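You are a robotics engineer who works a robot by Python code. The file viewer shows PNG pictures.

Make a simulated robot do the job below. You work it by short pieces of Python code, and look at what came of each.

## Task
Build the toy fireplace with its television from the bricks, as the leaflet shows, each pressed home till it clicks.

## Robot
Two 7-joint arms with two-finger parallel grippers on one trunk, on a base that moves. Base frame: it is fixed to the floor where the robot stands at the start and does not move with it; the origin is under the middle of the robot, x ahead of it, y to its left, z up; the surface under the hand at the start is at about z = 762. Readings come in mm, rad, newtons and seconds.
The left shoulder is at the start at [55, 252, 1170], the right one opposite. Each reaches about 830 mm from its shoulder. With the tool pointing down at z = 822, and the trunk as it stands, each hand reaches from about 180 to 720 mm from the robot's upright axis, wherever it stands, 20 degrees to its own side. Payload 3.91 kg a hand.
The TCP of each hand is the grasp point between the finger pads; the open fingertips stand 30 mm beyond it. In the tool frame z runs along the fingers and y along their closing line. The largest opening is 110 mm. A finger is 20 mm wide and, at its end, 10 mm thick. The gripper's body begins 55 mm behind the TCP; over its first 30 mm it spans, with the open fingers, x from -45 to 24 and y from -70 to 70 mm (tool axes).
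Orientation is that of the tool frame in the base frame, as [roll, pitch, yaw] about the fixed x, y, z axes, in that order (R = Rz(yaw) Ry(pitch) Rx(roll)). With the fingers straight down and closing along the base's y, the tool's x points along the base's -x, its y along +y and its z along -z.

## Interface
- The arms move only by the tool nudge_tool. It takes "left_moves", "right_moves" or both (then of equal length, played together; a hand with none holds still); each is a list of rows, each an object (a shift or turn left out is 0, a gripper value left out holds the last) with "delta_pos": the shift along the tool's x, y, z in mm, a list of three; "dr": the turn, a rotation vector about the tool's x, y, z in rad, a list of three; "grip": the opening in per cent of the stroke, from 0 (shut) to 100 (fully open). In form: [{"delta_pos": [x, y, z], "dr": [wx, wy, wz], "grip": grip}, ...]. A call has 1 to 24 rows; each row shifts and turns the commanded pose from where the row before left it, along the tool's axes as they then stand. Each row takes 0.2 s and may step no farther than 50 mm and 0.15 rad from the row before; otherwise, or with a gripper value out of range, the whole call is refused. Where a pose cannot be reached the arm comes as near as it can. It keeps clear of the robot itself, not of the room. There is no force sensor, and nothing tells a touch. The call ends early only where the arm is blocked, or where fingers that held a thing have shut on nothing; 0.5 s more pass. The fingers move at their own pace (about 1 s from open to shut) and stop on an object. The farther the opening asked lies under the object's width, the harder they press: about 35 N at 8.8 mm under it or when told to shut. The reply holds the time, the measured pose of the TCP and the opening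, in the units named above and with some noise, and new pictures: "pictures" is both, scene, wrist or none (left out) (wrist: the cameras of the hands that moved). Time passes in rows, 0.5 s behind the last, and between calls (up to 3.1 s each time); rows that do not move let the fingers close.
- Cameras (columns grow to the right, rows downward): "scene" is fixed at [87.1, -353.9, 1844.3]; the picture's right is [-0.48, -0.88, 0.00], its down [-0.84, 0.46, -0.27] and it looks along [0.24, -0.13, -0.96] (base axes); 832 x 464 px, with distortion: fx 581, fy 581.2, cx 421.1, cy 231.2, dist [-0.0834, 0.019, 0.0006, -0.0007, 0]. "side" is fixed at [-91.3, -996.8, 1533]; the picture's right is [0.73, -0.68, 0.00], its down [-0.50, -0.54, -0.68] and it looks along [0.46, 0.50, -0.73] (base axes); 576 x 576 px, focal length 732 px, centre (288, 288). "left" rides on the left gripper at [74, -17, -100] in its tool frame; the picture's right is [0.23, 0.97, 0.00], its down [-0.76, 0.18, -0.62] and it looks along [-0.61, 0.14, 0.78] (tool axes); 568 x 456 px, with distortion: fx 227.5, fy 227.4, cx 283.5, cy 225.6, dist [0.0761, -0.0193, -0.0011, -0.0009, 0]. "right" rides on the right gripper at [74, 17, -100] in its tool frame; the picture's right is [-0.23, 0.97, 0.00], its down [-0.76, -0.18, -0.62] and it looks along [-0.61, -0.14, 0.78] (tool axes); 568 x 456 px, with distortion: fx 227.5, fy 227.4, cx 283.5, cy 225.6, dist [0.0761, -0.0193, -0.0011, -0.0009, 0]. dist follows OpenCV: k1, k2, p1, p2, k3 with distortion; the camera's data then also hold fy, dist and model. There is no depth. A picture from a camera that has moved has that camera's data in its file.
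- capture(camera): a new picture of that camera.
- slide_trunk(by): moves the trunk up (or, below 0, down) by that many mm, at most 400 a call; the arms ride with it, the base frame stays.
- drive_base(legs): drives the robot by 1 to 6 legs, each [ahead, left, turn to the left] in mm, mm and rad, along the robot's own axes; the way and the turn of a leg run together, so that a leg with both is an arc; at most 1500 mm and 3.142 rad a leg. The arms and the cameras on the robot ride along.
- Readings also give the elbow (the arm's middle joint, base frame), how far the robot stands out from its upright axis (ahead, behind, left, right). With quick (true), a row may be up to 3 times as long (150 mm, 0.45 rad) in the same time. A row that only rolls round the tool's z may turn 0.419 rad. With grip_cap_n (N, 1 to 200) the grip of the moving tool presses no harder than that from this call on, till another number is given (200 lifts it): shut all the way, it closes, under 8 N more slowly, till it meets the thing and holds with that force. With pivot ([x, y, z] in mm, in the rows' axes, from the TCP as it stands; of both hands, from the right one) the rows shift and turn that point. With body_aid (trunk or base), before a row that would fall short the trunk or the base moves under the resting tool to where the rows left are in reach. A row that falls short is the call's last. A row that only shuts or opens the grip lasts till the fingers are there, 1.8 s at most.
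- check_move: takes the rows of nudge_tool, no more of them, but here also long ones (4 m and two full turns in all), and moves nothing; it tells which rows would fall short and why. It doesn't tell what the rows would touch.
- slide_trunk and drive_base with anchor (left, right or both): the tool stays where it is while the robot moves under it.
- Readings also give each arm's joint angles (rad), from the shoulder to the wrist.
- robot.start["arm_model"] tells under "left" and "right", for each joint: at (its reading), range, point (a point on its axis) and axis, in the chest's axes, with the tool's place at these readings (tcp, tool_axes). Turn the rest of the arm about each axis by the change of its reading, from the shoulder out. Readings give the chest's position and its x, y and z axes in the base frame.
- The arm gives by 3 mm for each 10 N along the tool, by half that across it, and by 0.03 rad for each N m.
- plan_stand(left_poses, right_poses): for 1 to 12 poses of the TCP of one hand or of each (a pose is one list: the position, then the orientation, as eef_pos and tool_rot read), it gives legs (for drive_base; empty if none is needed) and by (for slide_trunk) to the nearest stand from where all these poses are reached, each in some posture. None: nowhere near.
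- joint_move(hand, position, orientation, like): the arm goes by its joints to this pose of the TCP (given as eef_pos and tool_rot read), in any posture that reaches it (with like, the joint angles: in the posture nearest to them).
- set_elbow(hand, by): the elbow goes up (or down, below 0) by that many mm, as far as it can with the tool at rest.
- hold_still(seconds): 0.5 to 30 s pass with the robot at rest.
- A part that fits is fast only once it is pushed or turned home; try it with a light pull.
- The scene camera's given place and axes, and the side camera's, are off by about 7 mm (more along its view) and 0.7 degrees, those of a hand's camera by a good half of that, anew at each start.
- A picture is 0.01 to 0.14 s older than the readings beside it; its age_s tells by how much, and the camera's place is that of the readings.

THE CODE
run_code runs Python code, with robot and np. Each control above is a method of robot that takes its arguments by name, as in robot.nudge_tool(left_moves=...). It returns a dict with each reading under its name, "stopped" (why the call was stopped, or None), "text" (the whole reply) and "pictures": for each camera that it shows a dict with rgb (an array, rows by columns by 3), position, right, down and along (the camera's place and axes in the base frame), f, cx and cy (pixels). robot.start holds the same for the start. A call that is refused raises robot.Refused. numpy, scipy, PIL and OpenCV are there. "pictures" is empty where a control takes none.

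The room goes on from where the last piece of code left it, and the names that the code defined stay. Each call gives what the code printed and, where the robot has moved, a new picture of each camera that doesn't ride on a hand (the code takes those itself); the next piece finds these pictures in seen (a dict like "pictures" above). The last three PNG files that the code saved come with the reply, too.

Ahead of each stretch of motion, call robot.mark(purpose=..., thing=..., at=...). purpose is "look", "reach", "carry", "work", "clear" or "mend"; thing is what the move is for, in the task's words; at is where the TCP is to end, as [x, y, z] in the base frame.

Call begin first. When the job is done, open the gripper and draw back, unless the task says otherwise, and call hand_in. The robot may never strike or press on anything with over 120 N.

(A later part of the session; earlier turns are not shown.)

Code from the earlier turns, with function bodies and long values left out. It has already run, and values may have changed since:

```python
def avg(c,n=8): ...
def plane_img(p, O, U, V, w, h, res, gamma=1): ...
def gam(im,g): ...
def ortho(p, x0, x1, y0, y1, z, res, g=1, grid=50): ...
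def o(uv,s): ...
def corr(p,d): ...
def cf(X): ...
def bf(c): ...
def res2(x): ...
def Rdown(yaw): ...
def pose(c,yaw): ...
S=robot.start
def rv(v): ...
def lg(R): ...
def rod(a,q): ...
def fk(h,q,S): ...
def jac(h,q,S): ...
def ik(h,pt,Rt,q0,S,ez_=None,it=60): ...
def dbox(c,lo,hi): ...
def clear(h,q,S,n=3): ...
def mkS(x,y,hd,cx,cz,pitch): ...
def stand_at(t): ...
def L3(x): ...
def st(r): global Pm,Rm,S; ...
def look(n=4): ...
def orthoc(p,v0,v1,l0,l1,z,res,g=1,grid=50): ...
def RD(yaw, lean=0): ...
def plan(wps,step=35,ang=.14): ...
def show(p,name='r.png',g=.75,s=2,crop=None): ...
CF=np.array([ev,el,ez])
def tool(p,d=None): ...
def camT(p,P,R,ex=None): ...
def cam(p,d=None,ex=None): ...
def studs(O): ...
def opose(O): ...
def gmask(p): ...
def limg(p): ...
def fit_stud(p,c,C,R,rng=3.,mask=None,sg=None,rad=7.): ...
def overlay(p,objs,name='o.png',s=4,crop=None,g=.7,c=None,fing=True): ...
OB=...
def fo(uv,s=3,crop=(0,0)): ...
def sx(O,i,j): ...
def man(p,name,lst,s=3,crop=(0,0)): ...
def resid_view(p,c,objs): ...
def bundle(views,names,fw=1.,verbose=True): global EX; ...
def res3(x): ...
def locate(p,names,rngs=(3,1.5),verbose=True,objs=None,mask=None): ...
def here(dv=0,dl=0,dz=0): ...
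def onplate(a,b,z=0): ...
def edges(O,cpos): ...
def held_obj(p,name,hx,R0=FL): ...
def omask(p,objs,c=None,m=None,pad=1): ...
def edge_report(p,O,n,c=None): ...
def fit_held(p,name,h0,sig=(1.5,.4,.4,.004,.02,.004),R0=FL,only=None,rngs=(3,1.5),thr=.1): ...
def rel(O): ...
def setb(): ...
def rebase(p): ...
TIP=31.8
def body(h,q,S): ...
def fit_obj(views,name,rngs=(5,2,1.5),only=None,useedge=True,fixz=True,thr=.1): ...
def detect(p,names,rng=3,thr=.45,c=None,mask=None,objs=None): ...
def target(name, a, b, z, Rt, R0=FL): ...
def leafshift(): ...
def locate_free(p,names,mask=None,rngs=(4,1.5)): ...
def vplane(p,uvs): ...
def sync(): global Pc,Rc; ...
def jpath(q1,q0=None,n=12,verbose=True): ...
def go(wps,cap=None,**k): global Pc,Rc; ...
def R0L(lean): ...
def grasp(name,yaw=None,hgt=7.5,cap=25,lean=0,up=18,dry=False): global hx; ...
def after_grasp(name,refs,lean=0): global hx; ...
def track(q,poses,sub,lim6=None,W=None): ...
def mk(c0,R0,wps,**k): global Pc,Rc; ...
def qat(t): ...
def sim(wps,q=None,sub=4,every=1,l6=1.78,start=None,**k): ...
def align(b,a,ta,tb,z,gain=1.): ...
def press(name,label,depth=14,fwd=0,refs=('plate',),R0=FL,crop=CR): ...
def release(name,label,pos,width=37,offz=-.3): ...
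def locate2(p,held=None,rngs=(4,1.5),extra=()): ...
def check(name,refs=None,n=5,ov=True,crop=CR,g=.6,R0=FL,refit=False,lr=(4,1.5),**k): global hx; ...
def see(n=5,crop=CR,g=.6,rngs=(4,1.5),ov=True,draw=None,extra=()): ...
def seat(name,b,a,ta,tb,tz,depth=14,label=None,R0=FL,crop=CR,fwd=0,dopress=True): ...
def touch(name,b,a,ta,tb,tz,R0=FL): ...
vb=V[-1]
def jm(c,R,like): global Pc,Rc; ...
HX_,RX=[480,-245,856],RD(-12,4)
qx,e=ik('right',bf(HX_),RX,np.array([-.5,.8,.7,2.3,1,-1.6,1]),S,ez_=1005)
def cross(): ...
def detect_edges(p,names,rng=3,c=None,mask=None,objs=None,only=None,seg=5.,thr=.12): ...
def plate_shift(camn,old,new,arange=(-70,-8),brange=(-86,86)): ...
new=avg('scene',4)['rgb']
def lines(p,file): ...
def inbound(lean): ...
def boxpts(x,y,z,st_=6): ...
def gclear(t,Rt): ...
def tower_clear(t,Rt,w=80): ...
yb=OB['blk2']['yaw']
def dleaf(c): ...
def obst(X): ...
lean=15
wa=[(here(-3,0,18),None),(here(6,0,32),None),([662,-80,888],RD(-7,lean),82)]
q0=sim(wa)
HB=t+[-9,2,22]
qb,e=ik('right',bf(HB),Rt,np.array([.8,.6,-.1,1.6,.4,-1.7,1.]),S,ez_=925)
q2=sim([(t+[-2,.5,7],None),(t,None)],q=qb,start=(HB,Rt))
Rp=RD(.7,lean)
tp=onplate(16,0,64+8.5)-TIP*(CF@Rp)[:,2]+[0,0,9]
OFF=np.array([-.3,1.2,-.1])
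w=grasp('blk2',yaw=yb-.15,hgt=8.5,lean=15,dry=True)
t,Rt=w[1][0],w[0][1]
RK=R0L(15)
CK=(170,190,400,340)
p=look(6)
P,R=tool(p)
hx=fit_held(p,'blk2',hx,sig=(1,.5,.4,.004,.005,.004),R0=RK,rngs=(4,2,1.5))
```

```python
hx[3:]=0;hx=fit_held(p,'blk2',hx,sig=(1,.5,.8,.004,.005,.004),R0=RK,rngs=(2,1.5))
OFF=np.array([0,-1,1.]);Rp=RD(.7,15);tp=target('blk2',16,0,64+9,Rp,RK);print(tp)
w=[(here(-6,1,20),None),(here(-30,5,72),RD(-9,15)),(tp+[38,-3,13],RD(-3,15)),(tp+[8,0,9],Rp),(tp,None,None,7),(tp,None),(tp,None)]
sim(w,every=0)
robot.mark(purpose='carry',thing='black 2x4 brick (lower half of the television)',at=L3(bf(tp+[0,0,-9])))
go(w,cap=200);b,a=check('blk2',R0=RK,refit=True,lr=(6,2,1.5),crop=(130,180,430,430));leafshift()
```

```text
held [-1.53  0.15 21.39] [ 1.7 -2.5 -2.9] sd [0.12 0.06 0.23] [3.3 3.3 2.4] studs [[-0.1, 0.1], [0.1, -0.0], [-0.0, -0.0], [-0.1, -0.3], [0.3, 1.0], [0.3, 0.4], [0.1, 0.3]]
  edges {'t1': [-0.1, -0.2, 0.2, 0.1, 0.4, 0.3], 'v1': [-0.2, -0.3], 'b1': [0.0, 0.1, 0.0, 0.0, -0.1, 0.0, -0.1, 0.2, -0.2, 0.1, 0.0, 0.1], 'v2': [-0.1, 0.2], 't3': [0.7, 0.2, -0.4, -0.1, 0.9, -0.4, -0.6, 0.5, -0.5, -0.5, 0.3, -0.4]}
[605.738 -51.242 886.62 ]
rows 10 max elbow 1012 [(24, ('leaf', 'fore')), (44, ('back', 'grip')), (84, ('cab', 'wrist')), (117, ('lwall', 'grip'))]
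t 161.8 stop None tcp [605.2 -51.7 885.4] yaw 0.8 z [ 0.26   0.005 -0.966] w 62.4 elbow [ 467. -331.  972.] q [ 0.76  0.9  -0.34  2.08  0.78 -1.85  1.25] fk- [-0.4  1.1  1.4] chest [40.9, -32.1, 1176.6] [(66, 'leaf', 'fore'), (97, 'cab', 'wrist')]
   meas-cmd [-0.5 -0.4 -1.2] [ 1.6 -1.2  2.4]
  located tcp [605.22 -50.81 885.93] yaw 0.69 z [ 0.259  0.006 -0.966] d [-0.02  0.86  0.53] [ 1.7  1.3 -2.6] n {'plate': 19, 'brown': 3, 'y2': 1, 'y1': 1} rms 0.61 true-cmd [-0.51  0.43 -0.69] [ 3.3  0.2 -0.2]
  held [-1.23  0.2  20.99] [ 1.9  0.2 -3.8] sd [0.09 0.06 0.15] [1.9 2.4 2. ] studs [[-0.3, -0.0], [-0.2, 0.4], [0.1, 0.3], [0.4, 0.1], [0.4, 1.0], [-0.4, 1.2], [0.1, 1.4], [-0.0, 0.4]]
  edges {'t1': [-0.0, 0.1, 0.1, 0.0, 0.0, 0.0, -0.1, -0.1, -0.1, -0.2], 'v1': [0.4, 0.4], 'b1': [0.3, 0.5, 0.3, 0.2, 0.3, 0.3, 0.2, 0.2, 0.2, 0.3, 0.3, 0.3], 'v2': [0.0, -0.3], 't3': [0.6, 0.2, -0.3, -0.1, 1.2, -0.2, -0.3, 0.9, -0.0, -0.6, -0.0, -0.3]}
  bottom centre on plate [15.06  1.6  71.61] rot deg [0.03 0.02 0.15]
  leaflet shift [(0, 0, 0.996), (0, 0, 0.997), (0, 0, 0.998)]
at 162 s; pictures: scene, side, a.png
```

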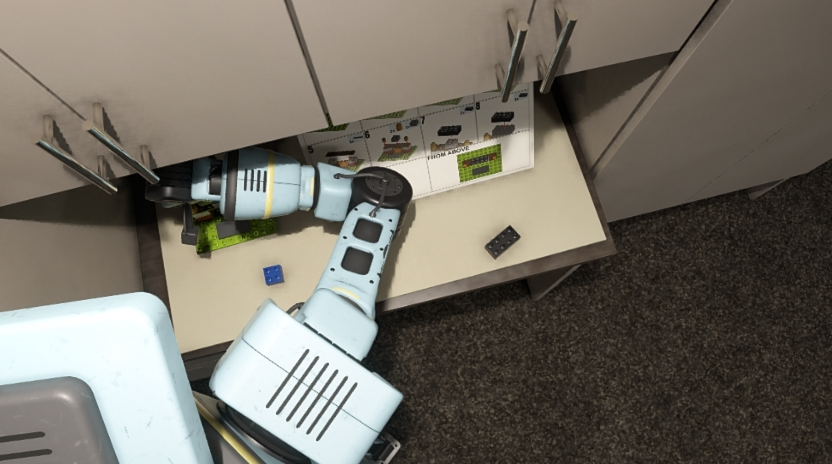

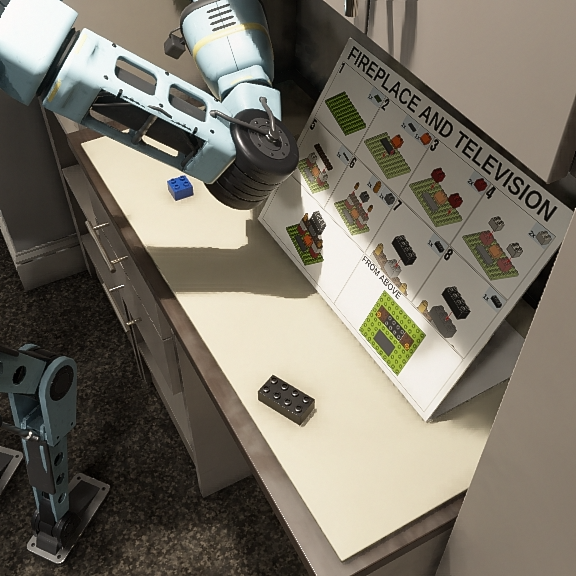

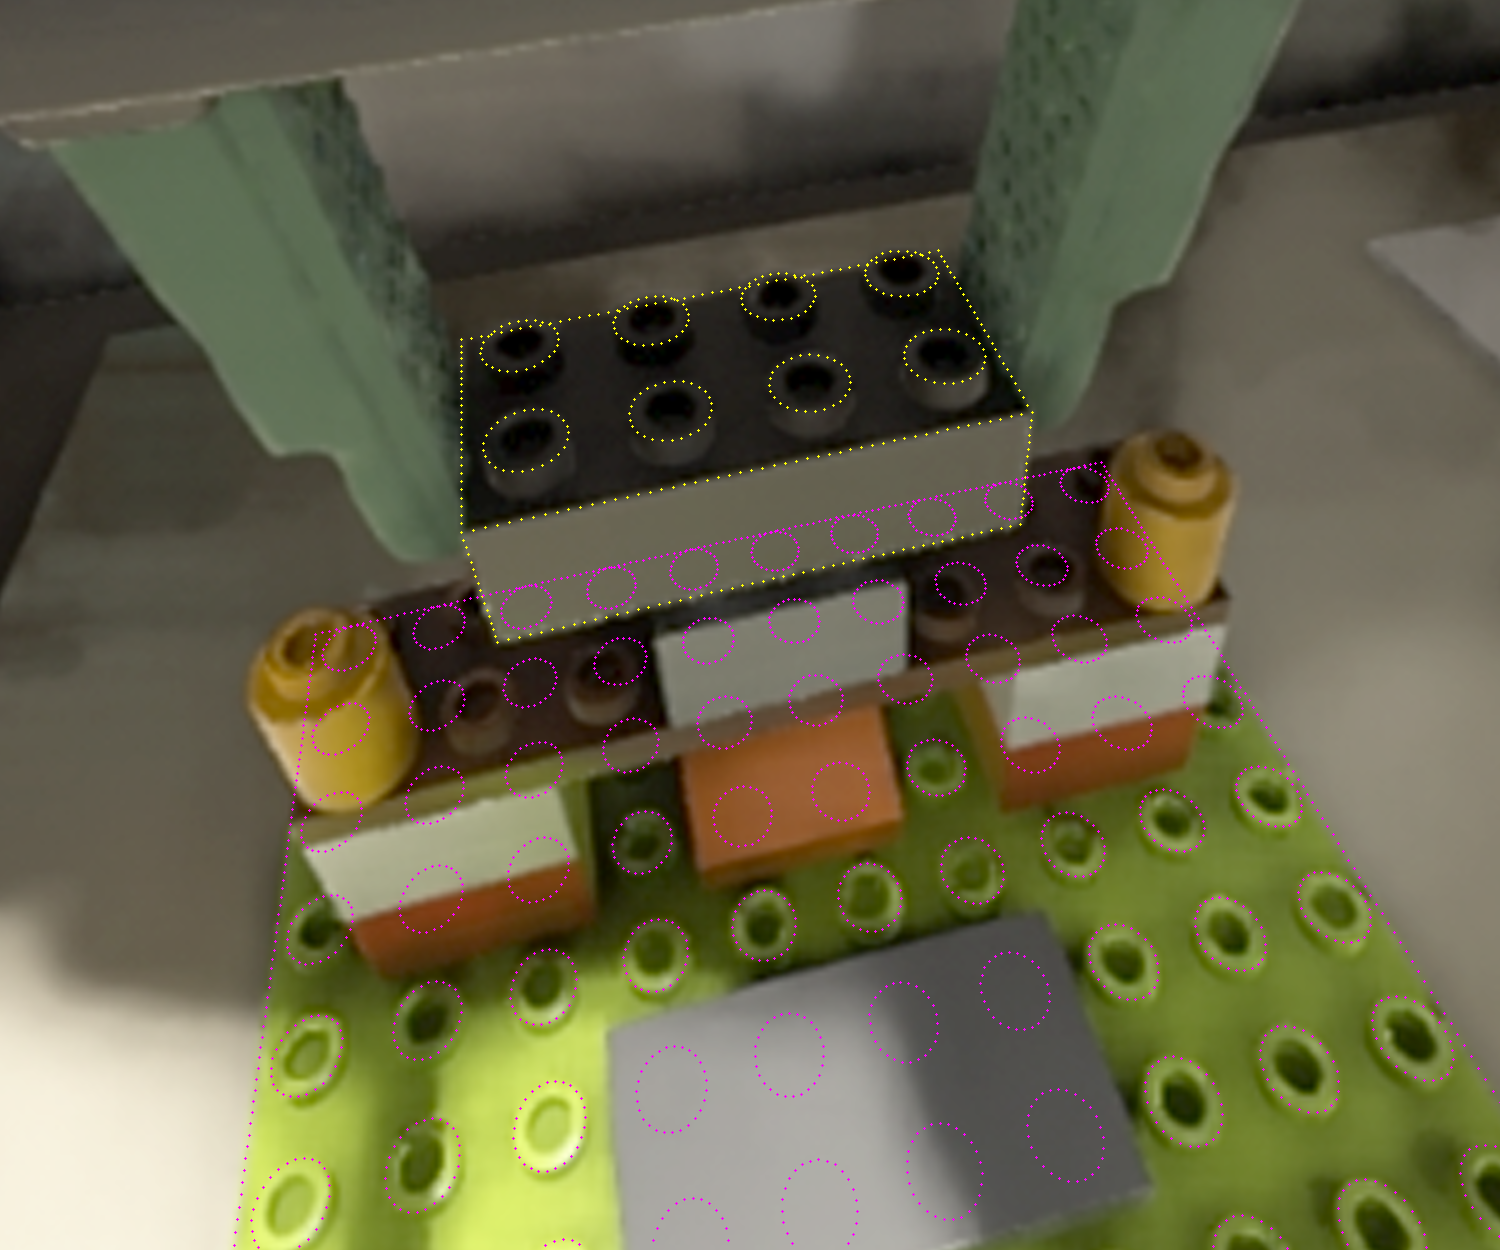

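```python
go([align(b,a,16,0,64+5.9,.9)]);b,a=check('blk2',R0=RK,ov=False)
if max(abs(b[0]-16),abs(b[1]))<1.2: b,a=touch('blk2',b,a,16.25,0,64,RK)
```

```text
t 162.4 stop None tcp [607.  -52.7 883.9] yaw 0.8 z [ 0.26   0.005 -0.966] w 62.4 elbow [ 469. -338.  982.] q [ 0.77  0.93 -0.37  2.07  0.79 -1.83  1.26] fk- [-0.6 -0.4  0.3] chest [41.0, -32.2, 1176.2] [(65, 'leaf', 'fore'), (100, 'cab', 'wrist')]
   meas-cmd [ 0.4 -0.  -1. ] [ 1.6 -1.2  4. ]
  located tcp [606.53 -51.97 884.06] yaw 0.63 z [ 0.258  0.006 -0.966] d [-0.49  0.72  0.16] [ 1.7  1.7 -3.6] n {'plate': 18, 'brown': 3, 'y2': 1, 'y1': 1} rms 0.62 true-cmd [-0.07  0.7  -0.85] [3.2 0.5 0.4]
  bottom centre on plate [16.34  0.41 69.74] rot deg [0.02 0.04 0.09]
t 163.2 stop None tcp [606.1 -52.9 883.1] yaw 0.8 z [ 0.26   0.005 -0.966] w 62.4 elbow [ 475. -343.  995.] q [ 0.8   0.97 -0.43  2.07  0.83 -1.79  1.3 ] fk- [-0.3  0.7 -0.4] chest [40.8, -32.0, 1176.1] [(65, 'leaf', 'fore'), (101, 'cab', 'wrist')]
   meas-cmd [-0.5  0.1  1.4] [ 1.6 -1.2  4. ]
  located tcp [606.3 -52.1 882.6] yaw 0.64 z [ 0.259  0.006 -0.966] d [ 0.25  0.82 -0.5 ] [ 1.8  1.5 -3.4] n {'plate': 18, 'brown': 3, 'y2': 1, 'y1': 1} rms 0.62 true-cmd [-0.23  0.9   0.93] [3.3 0.3 0.6]
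  bottom centre on plate [16.12  0.29 68.28] rot deg [0.03 0.03 0.1 ]
at 163 s; pictures: scene, side
```

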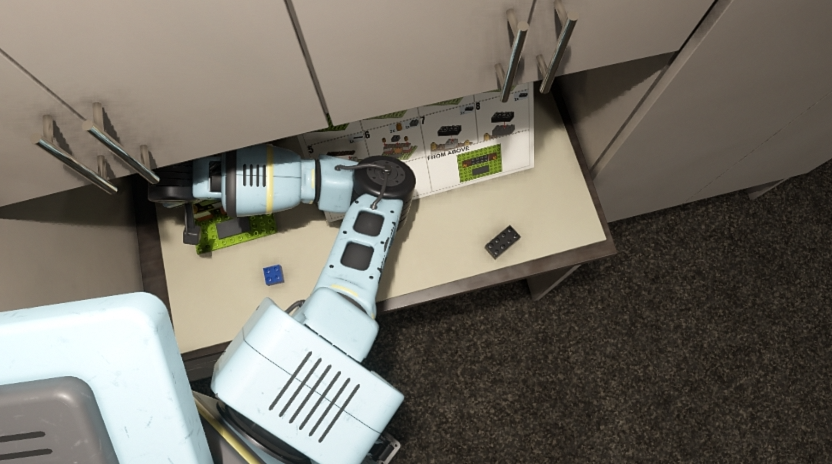

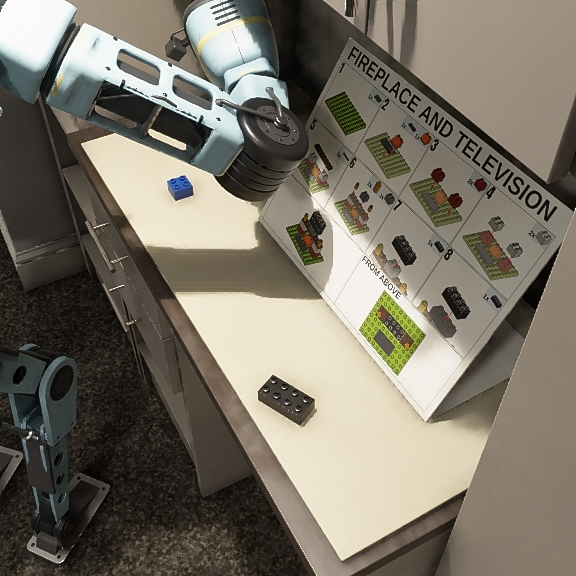

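```python
b,a=press('blk2','black 2x4 brick (lower half of the television)',14,fwd=1.1,R0=RK,crop=(130,180,430,430))
```

```text
t 164.2 stop None tcp [606.8 -52.7 879.7] yaw 0.9 z [ 0.265  0.008 -0.964] w 62.4 elbow [ 470. -342.  993.] q [ 0.79  0.97 -0.43  2.06  0.82 -1.77  1.3 ] fk- [-1.5  0.4 -0.2] chest [38.6, -31.2, 1176.8] [(66, 'leaf', 'fore'), (105, 'cab', 'wrist')]
   meas-cmd [-0.8  0.3 12. ] [ 4.5 -6.1  4.8]
  located tcp [605.74 -52.36 878.7 ] yaw 0.69 z [ 0.263  0.009 -0.965] d [-1.09  0.38 -1.  ] [ 1.7  2.  -3.4] n {'plate': 18, 'brown': 2, 'y2': 1, 'y1': 1} rms 0.72 true-cmd [-1.89  0.65 11.03] [ 6.2 -4.2  1.4]
  bottom centre on plate [15.73  0.16 64.41] rot deg [ 0.19 -0.23  0.15]
  held [-0.99  0.29 20.36] [ 2.7 -1.  -4.9] sd [0.13 0.06 0.24] [4.9 4.2 2.4] studs [[-0.2, -0.3], [-0.4, 0.2], [0.1, 0.0], [0.1, 0.0], [0.4, 0.5], [0.3, 1.0], [0.2, 1.1], [-0.3, 0.4]]
  edges {'t1': [0.1, 0.2, 0.1, 0.1, 0.1, 0.1, 0.1, 0.1, 0.2, -0.0], 'v1': [0.1, 0.1], 'b1': [0.3, 0.4, 0.3, -0.3, -0.5, -0.4, -0.4, -0.4, -0.2, 0.4, 0.2, 0.3], 'v2': [0.2, 0.1], 't3': [0.3, 0.1, -0.7, -0.5, 0.5, -0.6, -0.6, 0.7, -0.6, -0.7, -0.1, -0.4]}
  bottom centre on plate [15.35  0.23 64.96] rot deg [ 0.13 -0.31  0.2 ]
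at 164 s; pictures: scene, side, a.png
```

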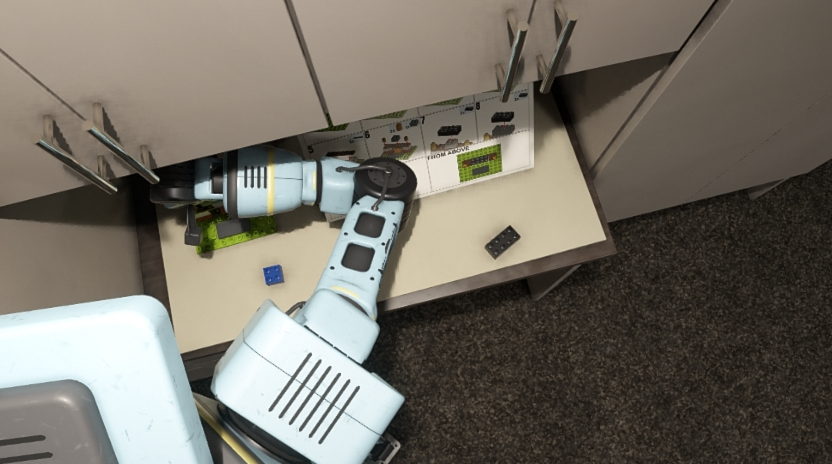

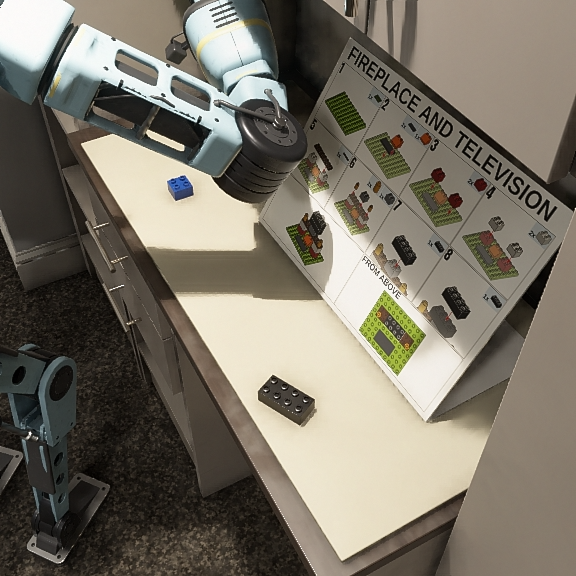

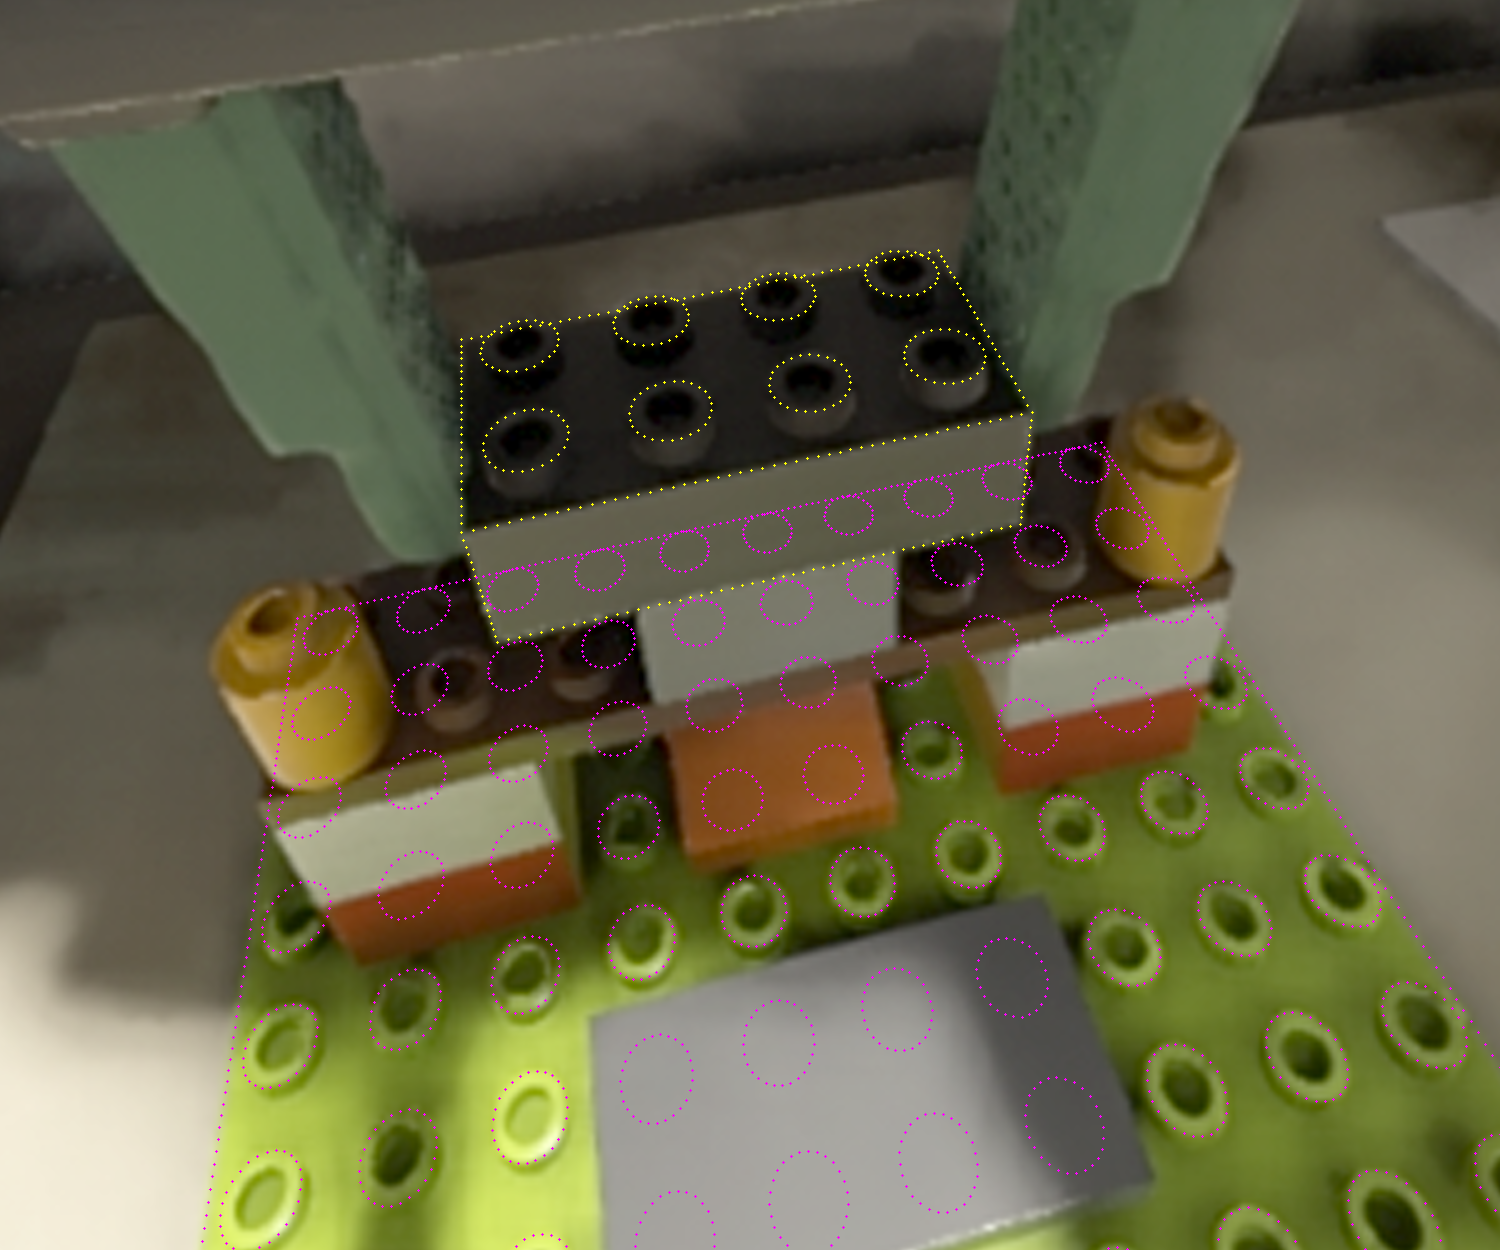

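```python
p=release('blk2','black 2x4 brick (lower half of the television)',(16,0,83.2),width=78,offz=-.6)
overlay(p,[dict(OB['blk2'],col=(255,255,0))],'a.png',5,(130,180,430,430),g=.6,fing=False)
wa=[(here(-10,0,9),None),(here(-44,-1,8),RD(0,11))]
q0=sim(wa,every=0);print(jpath(qx,q0,n=8))
for s_ in np.linspace(0,.4,5):
    P_,R_=fk('right',q0+(qx-q0)*s_,S)[:2];print(tower_clear(cf(P_),R_,78))
OFF=np.zeros(3)
for lean in (0,5):
    w=grasp('black',hgt=6,lean=lean,dry=True);t,Rt=w[1][0],w[0][1]
    wb=[([455,-380,852],RD(4,lean),84),(t+[6,22,36],Rt)]
    q2=sim(wb+[(t+[0,0,18],None),(t,None)],q=qx,start=(HX_,RX),step=46,every=3)
    Rp=RD(.7,lean);tp=onplate(16,0,83.2+6)-TIP*(CF@Rp)[:,2]+[0,0,9]
    w=[(t+[3,4,24],None),([455,-385,850],RD(10,5)),([484,-245,856],RD(2,5)),([505,-165,868],RD(1,5)),([548,-90,898],RD(1,lean)),(tp+[-30,-6,10],Rp),(tp+[-6,0,8],None),(tp,None),(tp+[0,0,-9],None)]
    sim(w,q=q2,start=(t,Rt),step=46,every=2)
```

```text
t 165.2 stop None tcp [607.  -50.3 878.6] yaw 0.8 z [ 0.258 -0.002 -0.966] w 78.6 elbow [ 477. -336.  992.] q [ 0.8   0.96 -0.44  2.06  0.82 -1.78  1.29] fk- [ 0.9 -0.5 -0.3] chest [41.4, -31.6, 1175.6] [(62, 'leaf', 'fore'), (106, 'cab', 'wrist')]
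   meas-cmd [-0.7  2.7 -0.4] [-6.4  0.7  3.9]
  located tcp [607.45 -51.26 877.99] yaw 0.66 z [ 0.257  0.    -0.967] d [ 0.47 -0.92 -0.61] [ 3.6  1.6 -3. ] n {'plate': 18, 'brown': 2, 'y2': 1, 'y1': 1, 'blk2': 8} rms 0.94 true-cmd [-0.18  1.74 -1.01] [-2.8  2.3  0.9]
rows 2 max elbow 1017 [(69, ('leaf', 'fore')), (78, ('leaf', 'elbow')), (94, ('cab', 'wrist')), (119, ('lwall', 'grip'))]
0.0 [564. -54. 887.] el [ 481. -354. 1017.] [ 0.19 -0.   -0.98] [(78, 'leaf', 'elbow'), (94, 'cab', 'wrist')]
0.12 [549. -63. 877.] el [ 462. -365. 1000.] [ 0.15  0.04 -0.99] [(82, 'leaf', 'fore'), (103, 'cab', 'wrist')]
0.25 [536. -76. 868.] el [ 441. -380.  986.] [ 0.11  0.06 -0.99] [(86, 'leaf', 'grip'), (111, 'cab', 'wrist')]
0.38 [525. -94. 860.] el [ 418. -396.  977.] [ 0.08  0.08 -0.99] [(70, 'leaf', 'grip'), (119, 'cab', 'wrist')]
0.5 [ 515. -117.  854.] el [ 393. -413.  972.] [ 0.06  0.09 -0.99] [(55, 'leaf', 'grip'), (124, 'cab', 'wrist')]
0.62 [ 506. -144.  850.] el [ 367. -432.  972.] [ 0.05  0.09 -1.  ] [(50, 'leaf', 'grip'), (128, 'cab', 'wrist')]
0.75 [ 497. -174.  849.] el [ 340. -451.  978.] [ 0.05  0.07 -1.  ] [(57, 'leaf', 'grip'), (129, 'cab', 'wrist')]
0.88 [ 489. -207.  851.] el [ 313. -470.  989.] [ 0.06  0.03 -1.  ] [(63, 'leaf', 'grip'), (127, 'cab', 'wrist')]
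1.0 [ 480. -243.  857.] el [ 288. -487. 1006.] [ 0.07 -0.01 -1.  ] [(68, 'leaf', 'grip'), (121, 'cab', 'wrist')]
(849, [(50, ('leaf', 'grip')), (78, ('leaf', 'elbow')), (82, ('leaf', 'fore'))])
{'cam': 159, 'body': 85, 'fing': 18}
{'cam': 163, 'body': 78, 'fing': 30}
{'cam': 166, 'body': 74, 'fing': 41}
{'cam': 168, 'body': 72, 'fing': 49}
{'cam': 170, 'body': 73, 'fing': 45}
[ 472. -290.  855.] el [ 240. -500. 1018.] [-0.56  0.73  0.82  2.42  1.01 -1.68  0.96] 0.0 [(70, 'leaf', 'grip'), (123, 'cab', 'wrist')]
[ 442. -416.  850.] el [ 149. -510. 1062.] [-0.82  0.51  1.1   2.25  1.16 -1.54  0.24] 0.0 [(88, 'leaf', 'grip'), (131, 'cab', 'wrist')]
[ 402. -523.  843.] el [ 101. -503. 1094.] [-0.95  0.38  1.2   2.02  1.26 -1.4  -0.41] 0.0 [(106, 'leaf', 'grip'), (148, 'cab', 'wrist')]
[ 396. -545.  807.] el [ 103. -500. 1079.] [-0.9   0.38  1.12  1.91  1.22 -1.33 -0.49] 0.0 [(93, 'leaf', 'grip'), (163, 'rcab', 'grip')]
rows 9 max elbow 1094 [(70, ('leaf', 'grip')), (123, ('cab', 'wrist')), (158, ('hd2', 'wrist')), (163, ('hd2', 'fore'))]
[ 400. -541.  831.] el [ 101. -503. 1090.] [-0.93  0.38  1.18  1.95  1.26 -1.37 -0.47] 0.0 [(102, 'leaf', 'grip'), (161, 'cab', 'wrist')]
[ 427. -463.  840.] el [ 116. -503. 1072.] [-0.87  0.42  1.14  2.16  1.18 -1.43 -0.09] 0.0 [(92, 'leaf', 'grip'), (145, 'cab', 'wrist')]
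[ 455. -385.  850.] el [ 153. -504. 1045.] [-0.76  0.51  1.06  2.32  1.08 -1.51  0.3 ] 0.0 [(82, 'leaf', 'grip'), (132, 'cab', 'wrist')]
[ 470. -315.  853.] el [ 208. -503. 1024.] [-0.63  0.65  0.9   2.41  1.01 -1.61  0.63] 0.0 [(75, 'leaf', 'grip'), (127, 'cab', 'wrist')]
[ 484. -245.  856.] el [ 282. -490. 1008.] [-0.43  0.83  0.67  2.45  0.96 -1.69  0.96] 0.0 [(68, 'leaf', 'grip'), (122, 'cab', 'wrist')]
[ 505. -165.  868.] el [ 384. -453. 1015.] [-0.03  1.06  0.26  2.4   1.01 -1.73  1.28] 0.0 [(57, 'leaf', 'grip'), (110, 'cab', 'wrist')]
[548. -90. 898.] el [ 471. -384. 1034.] [ 0.71  1.14 -0.35  2.17  1.21 -1.78  1.39] 0.0 [(77, 'leaf', 'grip'), (79, 'cab', 'wrist')]
[583. -58. 915.] el [ 500. -350. 1050.] [ 1.03  1.11 -0.61  2.02  1.26 -1.78  1.38] 0.0 [(62, 'cab', 'wrist'), (65, 'leaf', 'fore')]
[613. -52. 905.] el [ 505. -337. 1046.] [ 1.08  1.08 -0.65  1.9   1.23 -1.76  1.29] 0.0 [(49, 'leaf', 'fore'), (72, 'cab', 'wrist')]
[613. -52. 896.] el [ 503. -338. 1044.] [ 1.07  1.07 -0.66  1.89  1.22 -1.74  1.28] 0.0 [(47, 'leaf', 'fore'), (81, 'cab', 'wrist')]
rows 18 max elbow 1090 [(47, ('leaf', 'fore')), (54, ('leaf', 'grip')), (62, ('cab', 'wrist')), (118, ('lwall', 'grip'))]
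[ 472. -290.  855.] el [ 235. -500. 1018.] [-0.56  0.71  0.83  2.44  0.98 -1.66  0.95] 0.0 [(73, 'leaf', 'grip'), (124, 'cab', 'wrist')]
[ 441. -416.  850.] el [ 130. -505. 1065.] [-0.84  0.46  1.11  2.28  1.13 -1.44  0.22] 0.0 [(94, 'leaf', 'grip'), (135, 'cab', 'wrist')]
[ 401. -524.  842.] el [  86. -498. 1098.] [-0.96  0.34  1.2   2.02  1.31 -1.3  -0.46] 0.0 [(113, 'leaf', 'grip'), (156, 'cab', 'wrist')]
[ 395. -546.  806.] el [  89. -495. 1082.] [-0.91  0.34  1.13  1.9   1.27 -1.25 -0.55] 0.0 [(100, 'leaf', 'grip'), (163, 'rcab', 'grip')]
rows 9 max elbow 1098 [(73, ('leaf', 'grip')), (124, ('cab', 'wrist')), (159, ('hd2', 'wrist')), (163, ('rcab', 'grip'))]
[ 398. -542.  830.] el [  87. -497. 1093.] [-0.95  0.34  1.18  1.95  1.31 -1.28 -0.52] 0.0 [(110, 'leaf', 'grip'), (165, 'rcab', 'grip')]
[ 426. -463.  840.] el [ 108. -502. 1079.] [-0.9   0.4   1.14  2.17  1.2  -1.36 -0.1 ] 0.0 [(96, 'leaf', 'grip'), (149, 'cab', 'wrist')]
[ 455. -385.  850.] el [ 155. -509. 1056.] [-0.79  0.53  1.06  2.32  1.1  -1.48  0.32] 0.0 [(82, 'leaf', 'grip'), (132, 'cab', 'wrist')]
[ 470. -315.  853.] el [ 211. -508. 1035.] [-0.67  0.67  0.91  2.41  1.02 -1.57  0.65] 0.0 [(75, 'leaf', 'grip'), (127, 'cab', 'wrist')]
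[ 484. -245.  856.] el [ 288. -495. 1021.] [-0.47  0.86  0.68  2.45  0.98 -1.65  0.99] 0.0 [(68, 'leaf', 'grip'), (122, 'cab', 'wrist')]
[ 505. -165.  868.] el [ 394. -458. 1037.] [-0.07  1.14  0.26  2.4   1.04 -1.66  1.32] 0.0 [(57, 'leaf', 'grip'), (110, 'cab', 'wrist')]
[548. -90. 898.] el [ 466. -386. 1030.] [ 0.67  1.13 -0.32  2.23  1.12 -1.78  1.41] 0.0 [(79, 'leaf', 'grip'), (80, 'cab', 'wrist')]
[580. -58. 915.] el [ 496. -354. 1045.] [ 0.99  1.11 -0.58  2.09  1.17 -1.78  1.41] 0.0 [(63, 'cab', 'wrist'), (73, 'leaf', 'fore')]
[610. -52. 905.] el [ 500. -341. 1040.] [ 1.03  1.07 -0.61  1.97  1.14 -1.76  1.32] 0.0 [(56, 'leaf', 'fore'), (73, 'cab', 'wrist')]
[610. -52. 896.] el [ 498. -342. 1037.] [ 1.01  1.07 -0.61  1.96  1.12 -1.74  1.32] 0.0 [(54, 'leaf', 'fore'), (82, 'cab', 'wrist')]
rows 18 max elbow 1093 [(54, ('leaf', 'fore')), (57, ('leaf', 'grip')), (63, ('cab', 'wrist')), (111, ('hd1', 'wrist'))]
at 165 s; pictures: scene, side, a.png
```

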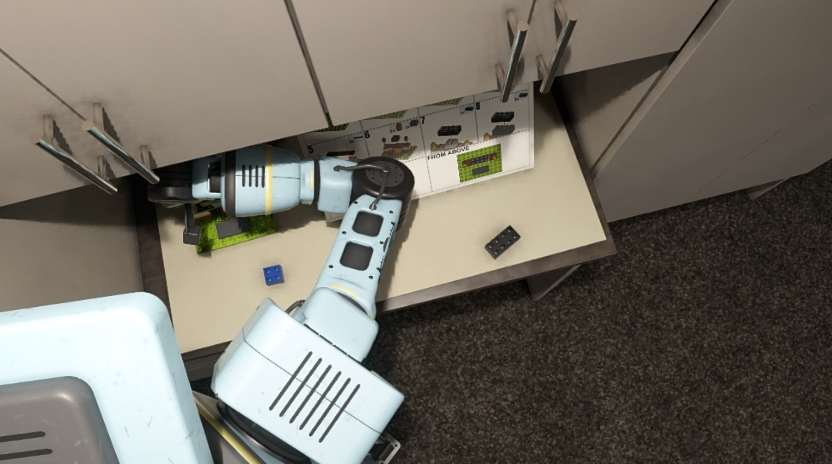

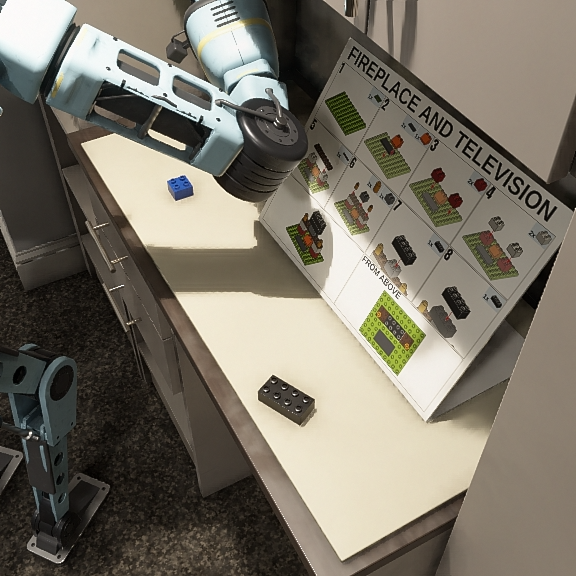

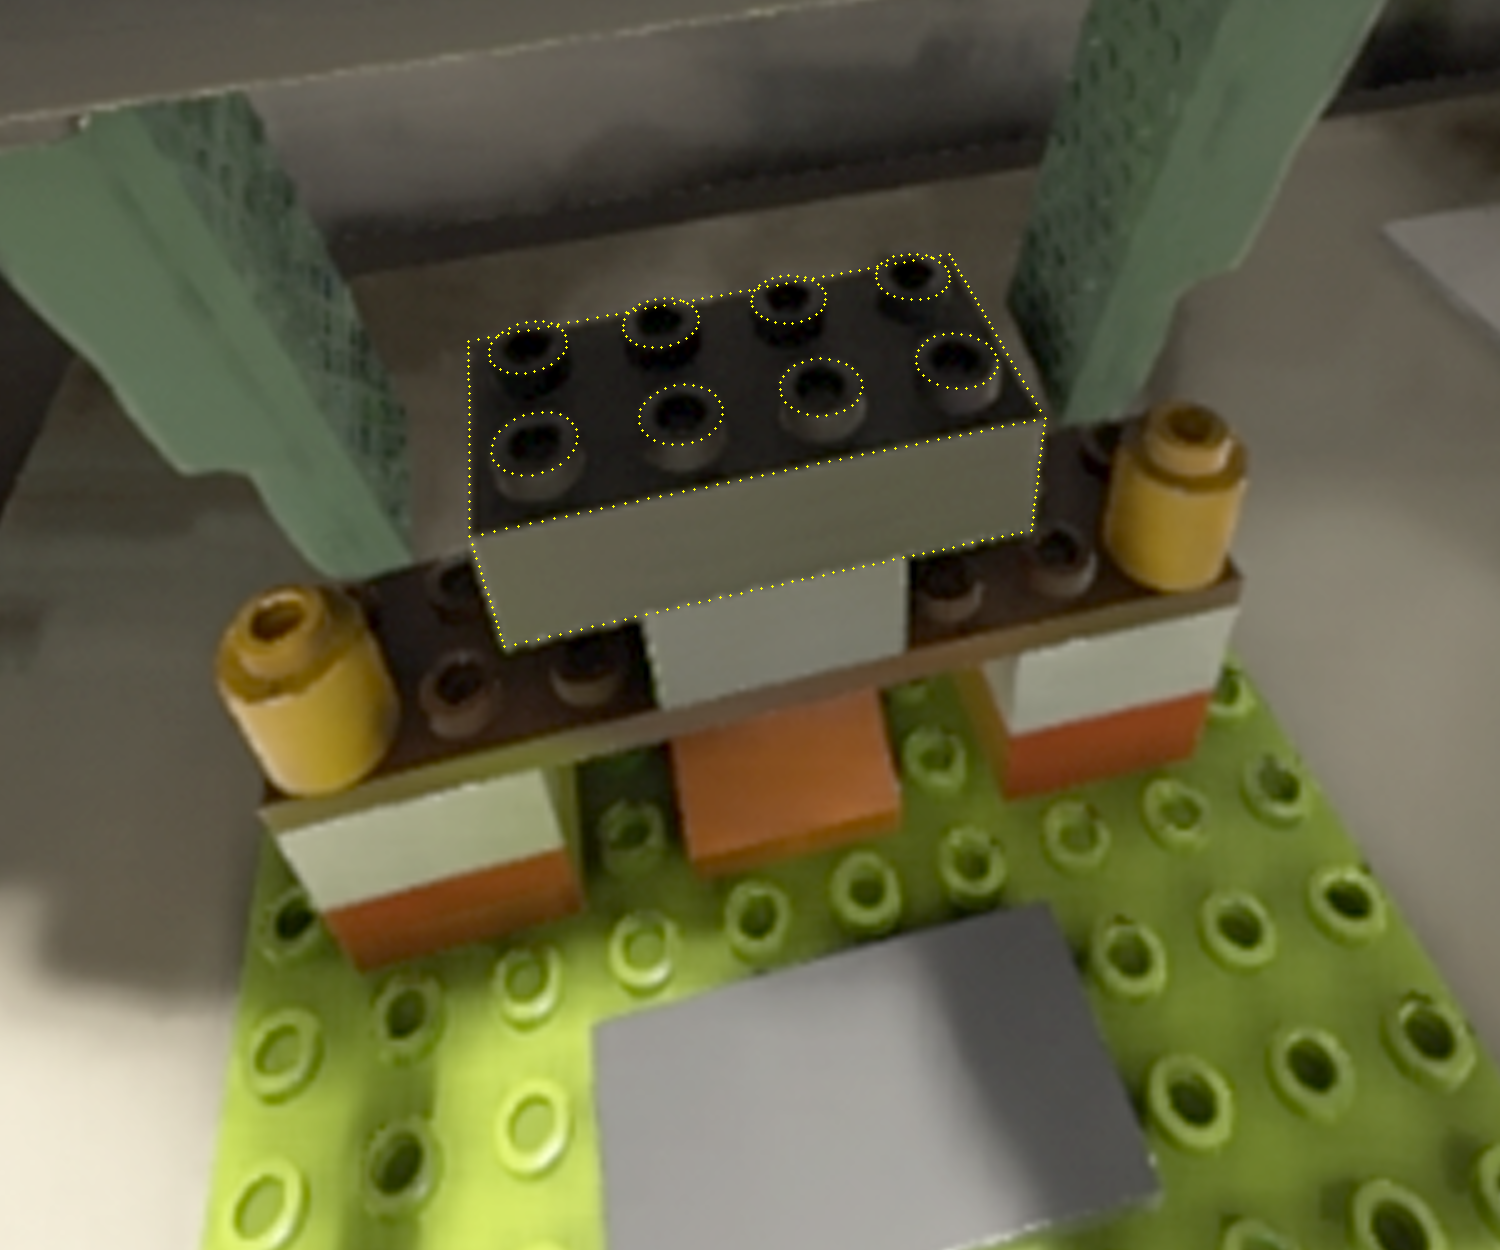

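```python
w=grasp('black',hgt=6,lean=0,dry=True);t,Rt=w[1][0],w[0][1]
RX=RD(7,3);qx,e=ik('right',bf(HX_),RX,qx,S,ez_=1005);print(qx.round(2),e,jpath(qx,q0,verbose=False))
robot.mark(purpose='reach',thing='second black 2x4 brick',at=L3(bf(t)))
go(wa);cross()
wb=[([450,-385,852],RD(17,1),84),(t+[5,16,34],Rt)]
sim(wb,every=0,step=44);go(wb,step=44);leafshift()
p=look(6);vk=p;fit_obj([p],'black',rngs=(7,3,1.5));overlay(p,[OB['black']],'a.png',5,(130,150,430,400),fing=False)
plate_shift('scene',new,avg('scene',3)['rgb'])
```

```text
[-0.41  0.82  0.67  2.44  0.99 -1.72  0.87] 9.960883148447279e-05 (848, [(38, ('leaf', 'grip')), (78, ('leaf', 'elbow')), (81, ('leaf', 'fore'))])
t 166.1 stop None tcp [563.4 -52.6 884.9] yaw -0.2 z [ 0.193 -0.002 -0.981] w 78.6 elbow [ 477. -351. 1008.] q [ 0.82  1.02 -0.5   2.18  0.94 -1.81  1.45] fk- [-0.9  0.6  1.9] chest [41.6, -32.1, 1177.3] [(77, 'leaf', 'elbow'), (94, 'cab', 'wrist')]
   meas-cmd [-0.2  1.4 -2.1] [-1.6 -2.  -3.1]
t 169.2 stop None tcp [ 479.  -244.5  855.2] yaw 6.8 z [ 0.051  0.008 -0.999] w 78.6 elbow [ 283. -485. 1002.] q [-0.4   0.81  0.66  2.44  0.99 -1.72  0.86] fk- [0.8 0.4 1.3] chest [41.3, -32.1, 1177.4] [(64, 'leaf', 'grip'), (121, 'cab', 'wrist')]
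   meas-cmd [-1.   0.5 -0.8] [ 1.5  0.5 -2.9]
rows 8 max elbow 1081 [(67, ('leaf', 'grip')), (123, ('cab', 'wrist')), (158, ('hd2', 'wrist')), (168, ('hd2', 'fore'))]
t 171.3 stop None tcp [ 403.1 -527.8  841. ] yaw 24.8 z [ 0.     0.002 -1.   ] w 84.3 elbow [  95. -491. 1064.] q [-0.84  0.35  1.23  2.01  1.2  -1.5  -0.45] fk- [ 0.8  1.3 -0.7] chest [41.8, -32.7, 1175.4] [(104, 'leaf', 'grip'), (150, 'cab', 'wrist')]
   meas-cmd [1.6 1.2 0.4] [ 1.9 -0.2 -1.5]
  leaflet shift [(0, 0, 0.996), (0, 0, 0.997), (0, 0, 0.998)]
  black [ 397.19 -544.91  787.95] 24.66 rms 0.49 71 [8]
scene [-0.08  0.06 -0.04] 0.952
at 171 s; pictures: scene, side, a.png
```

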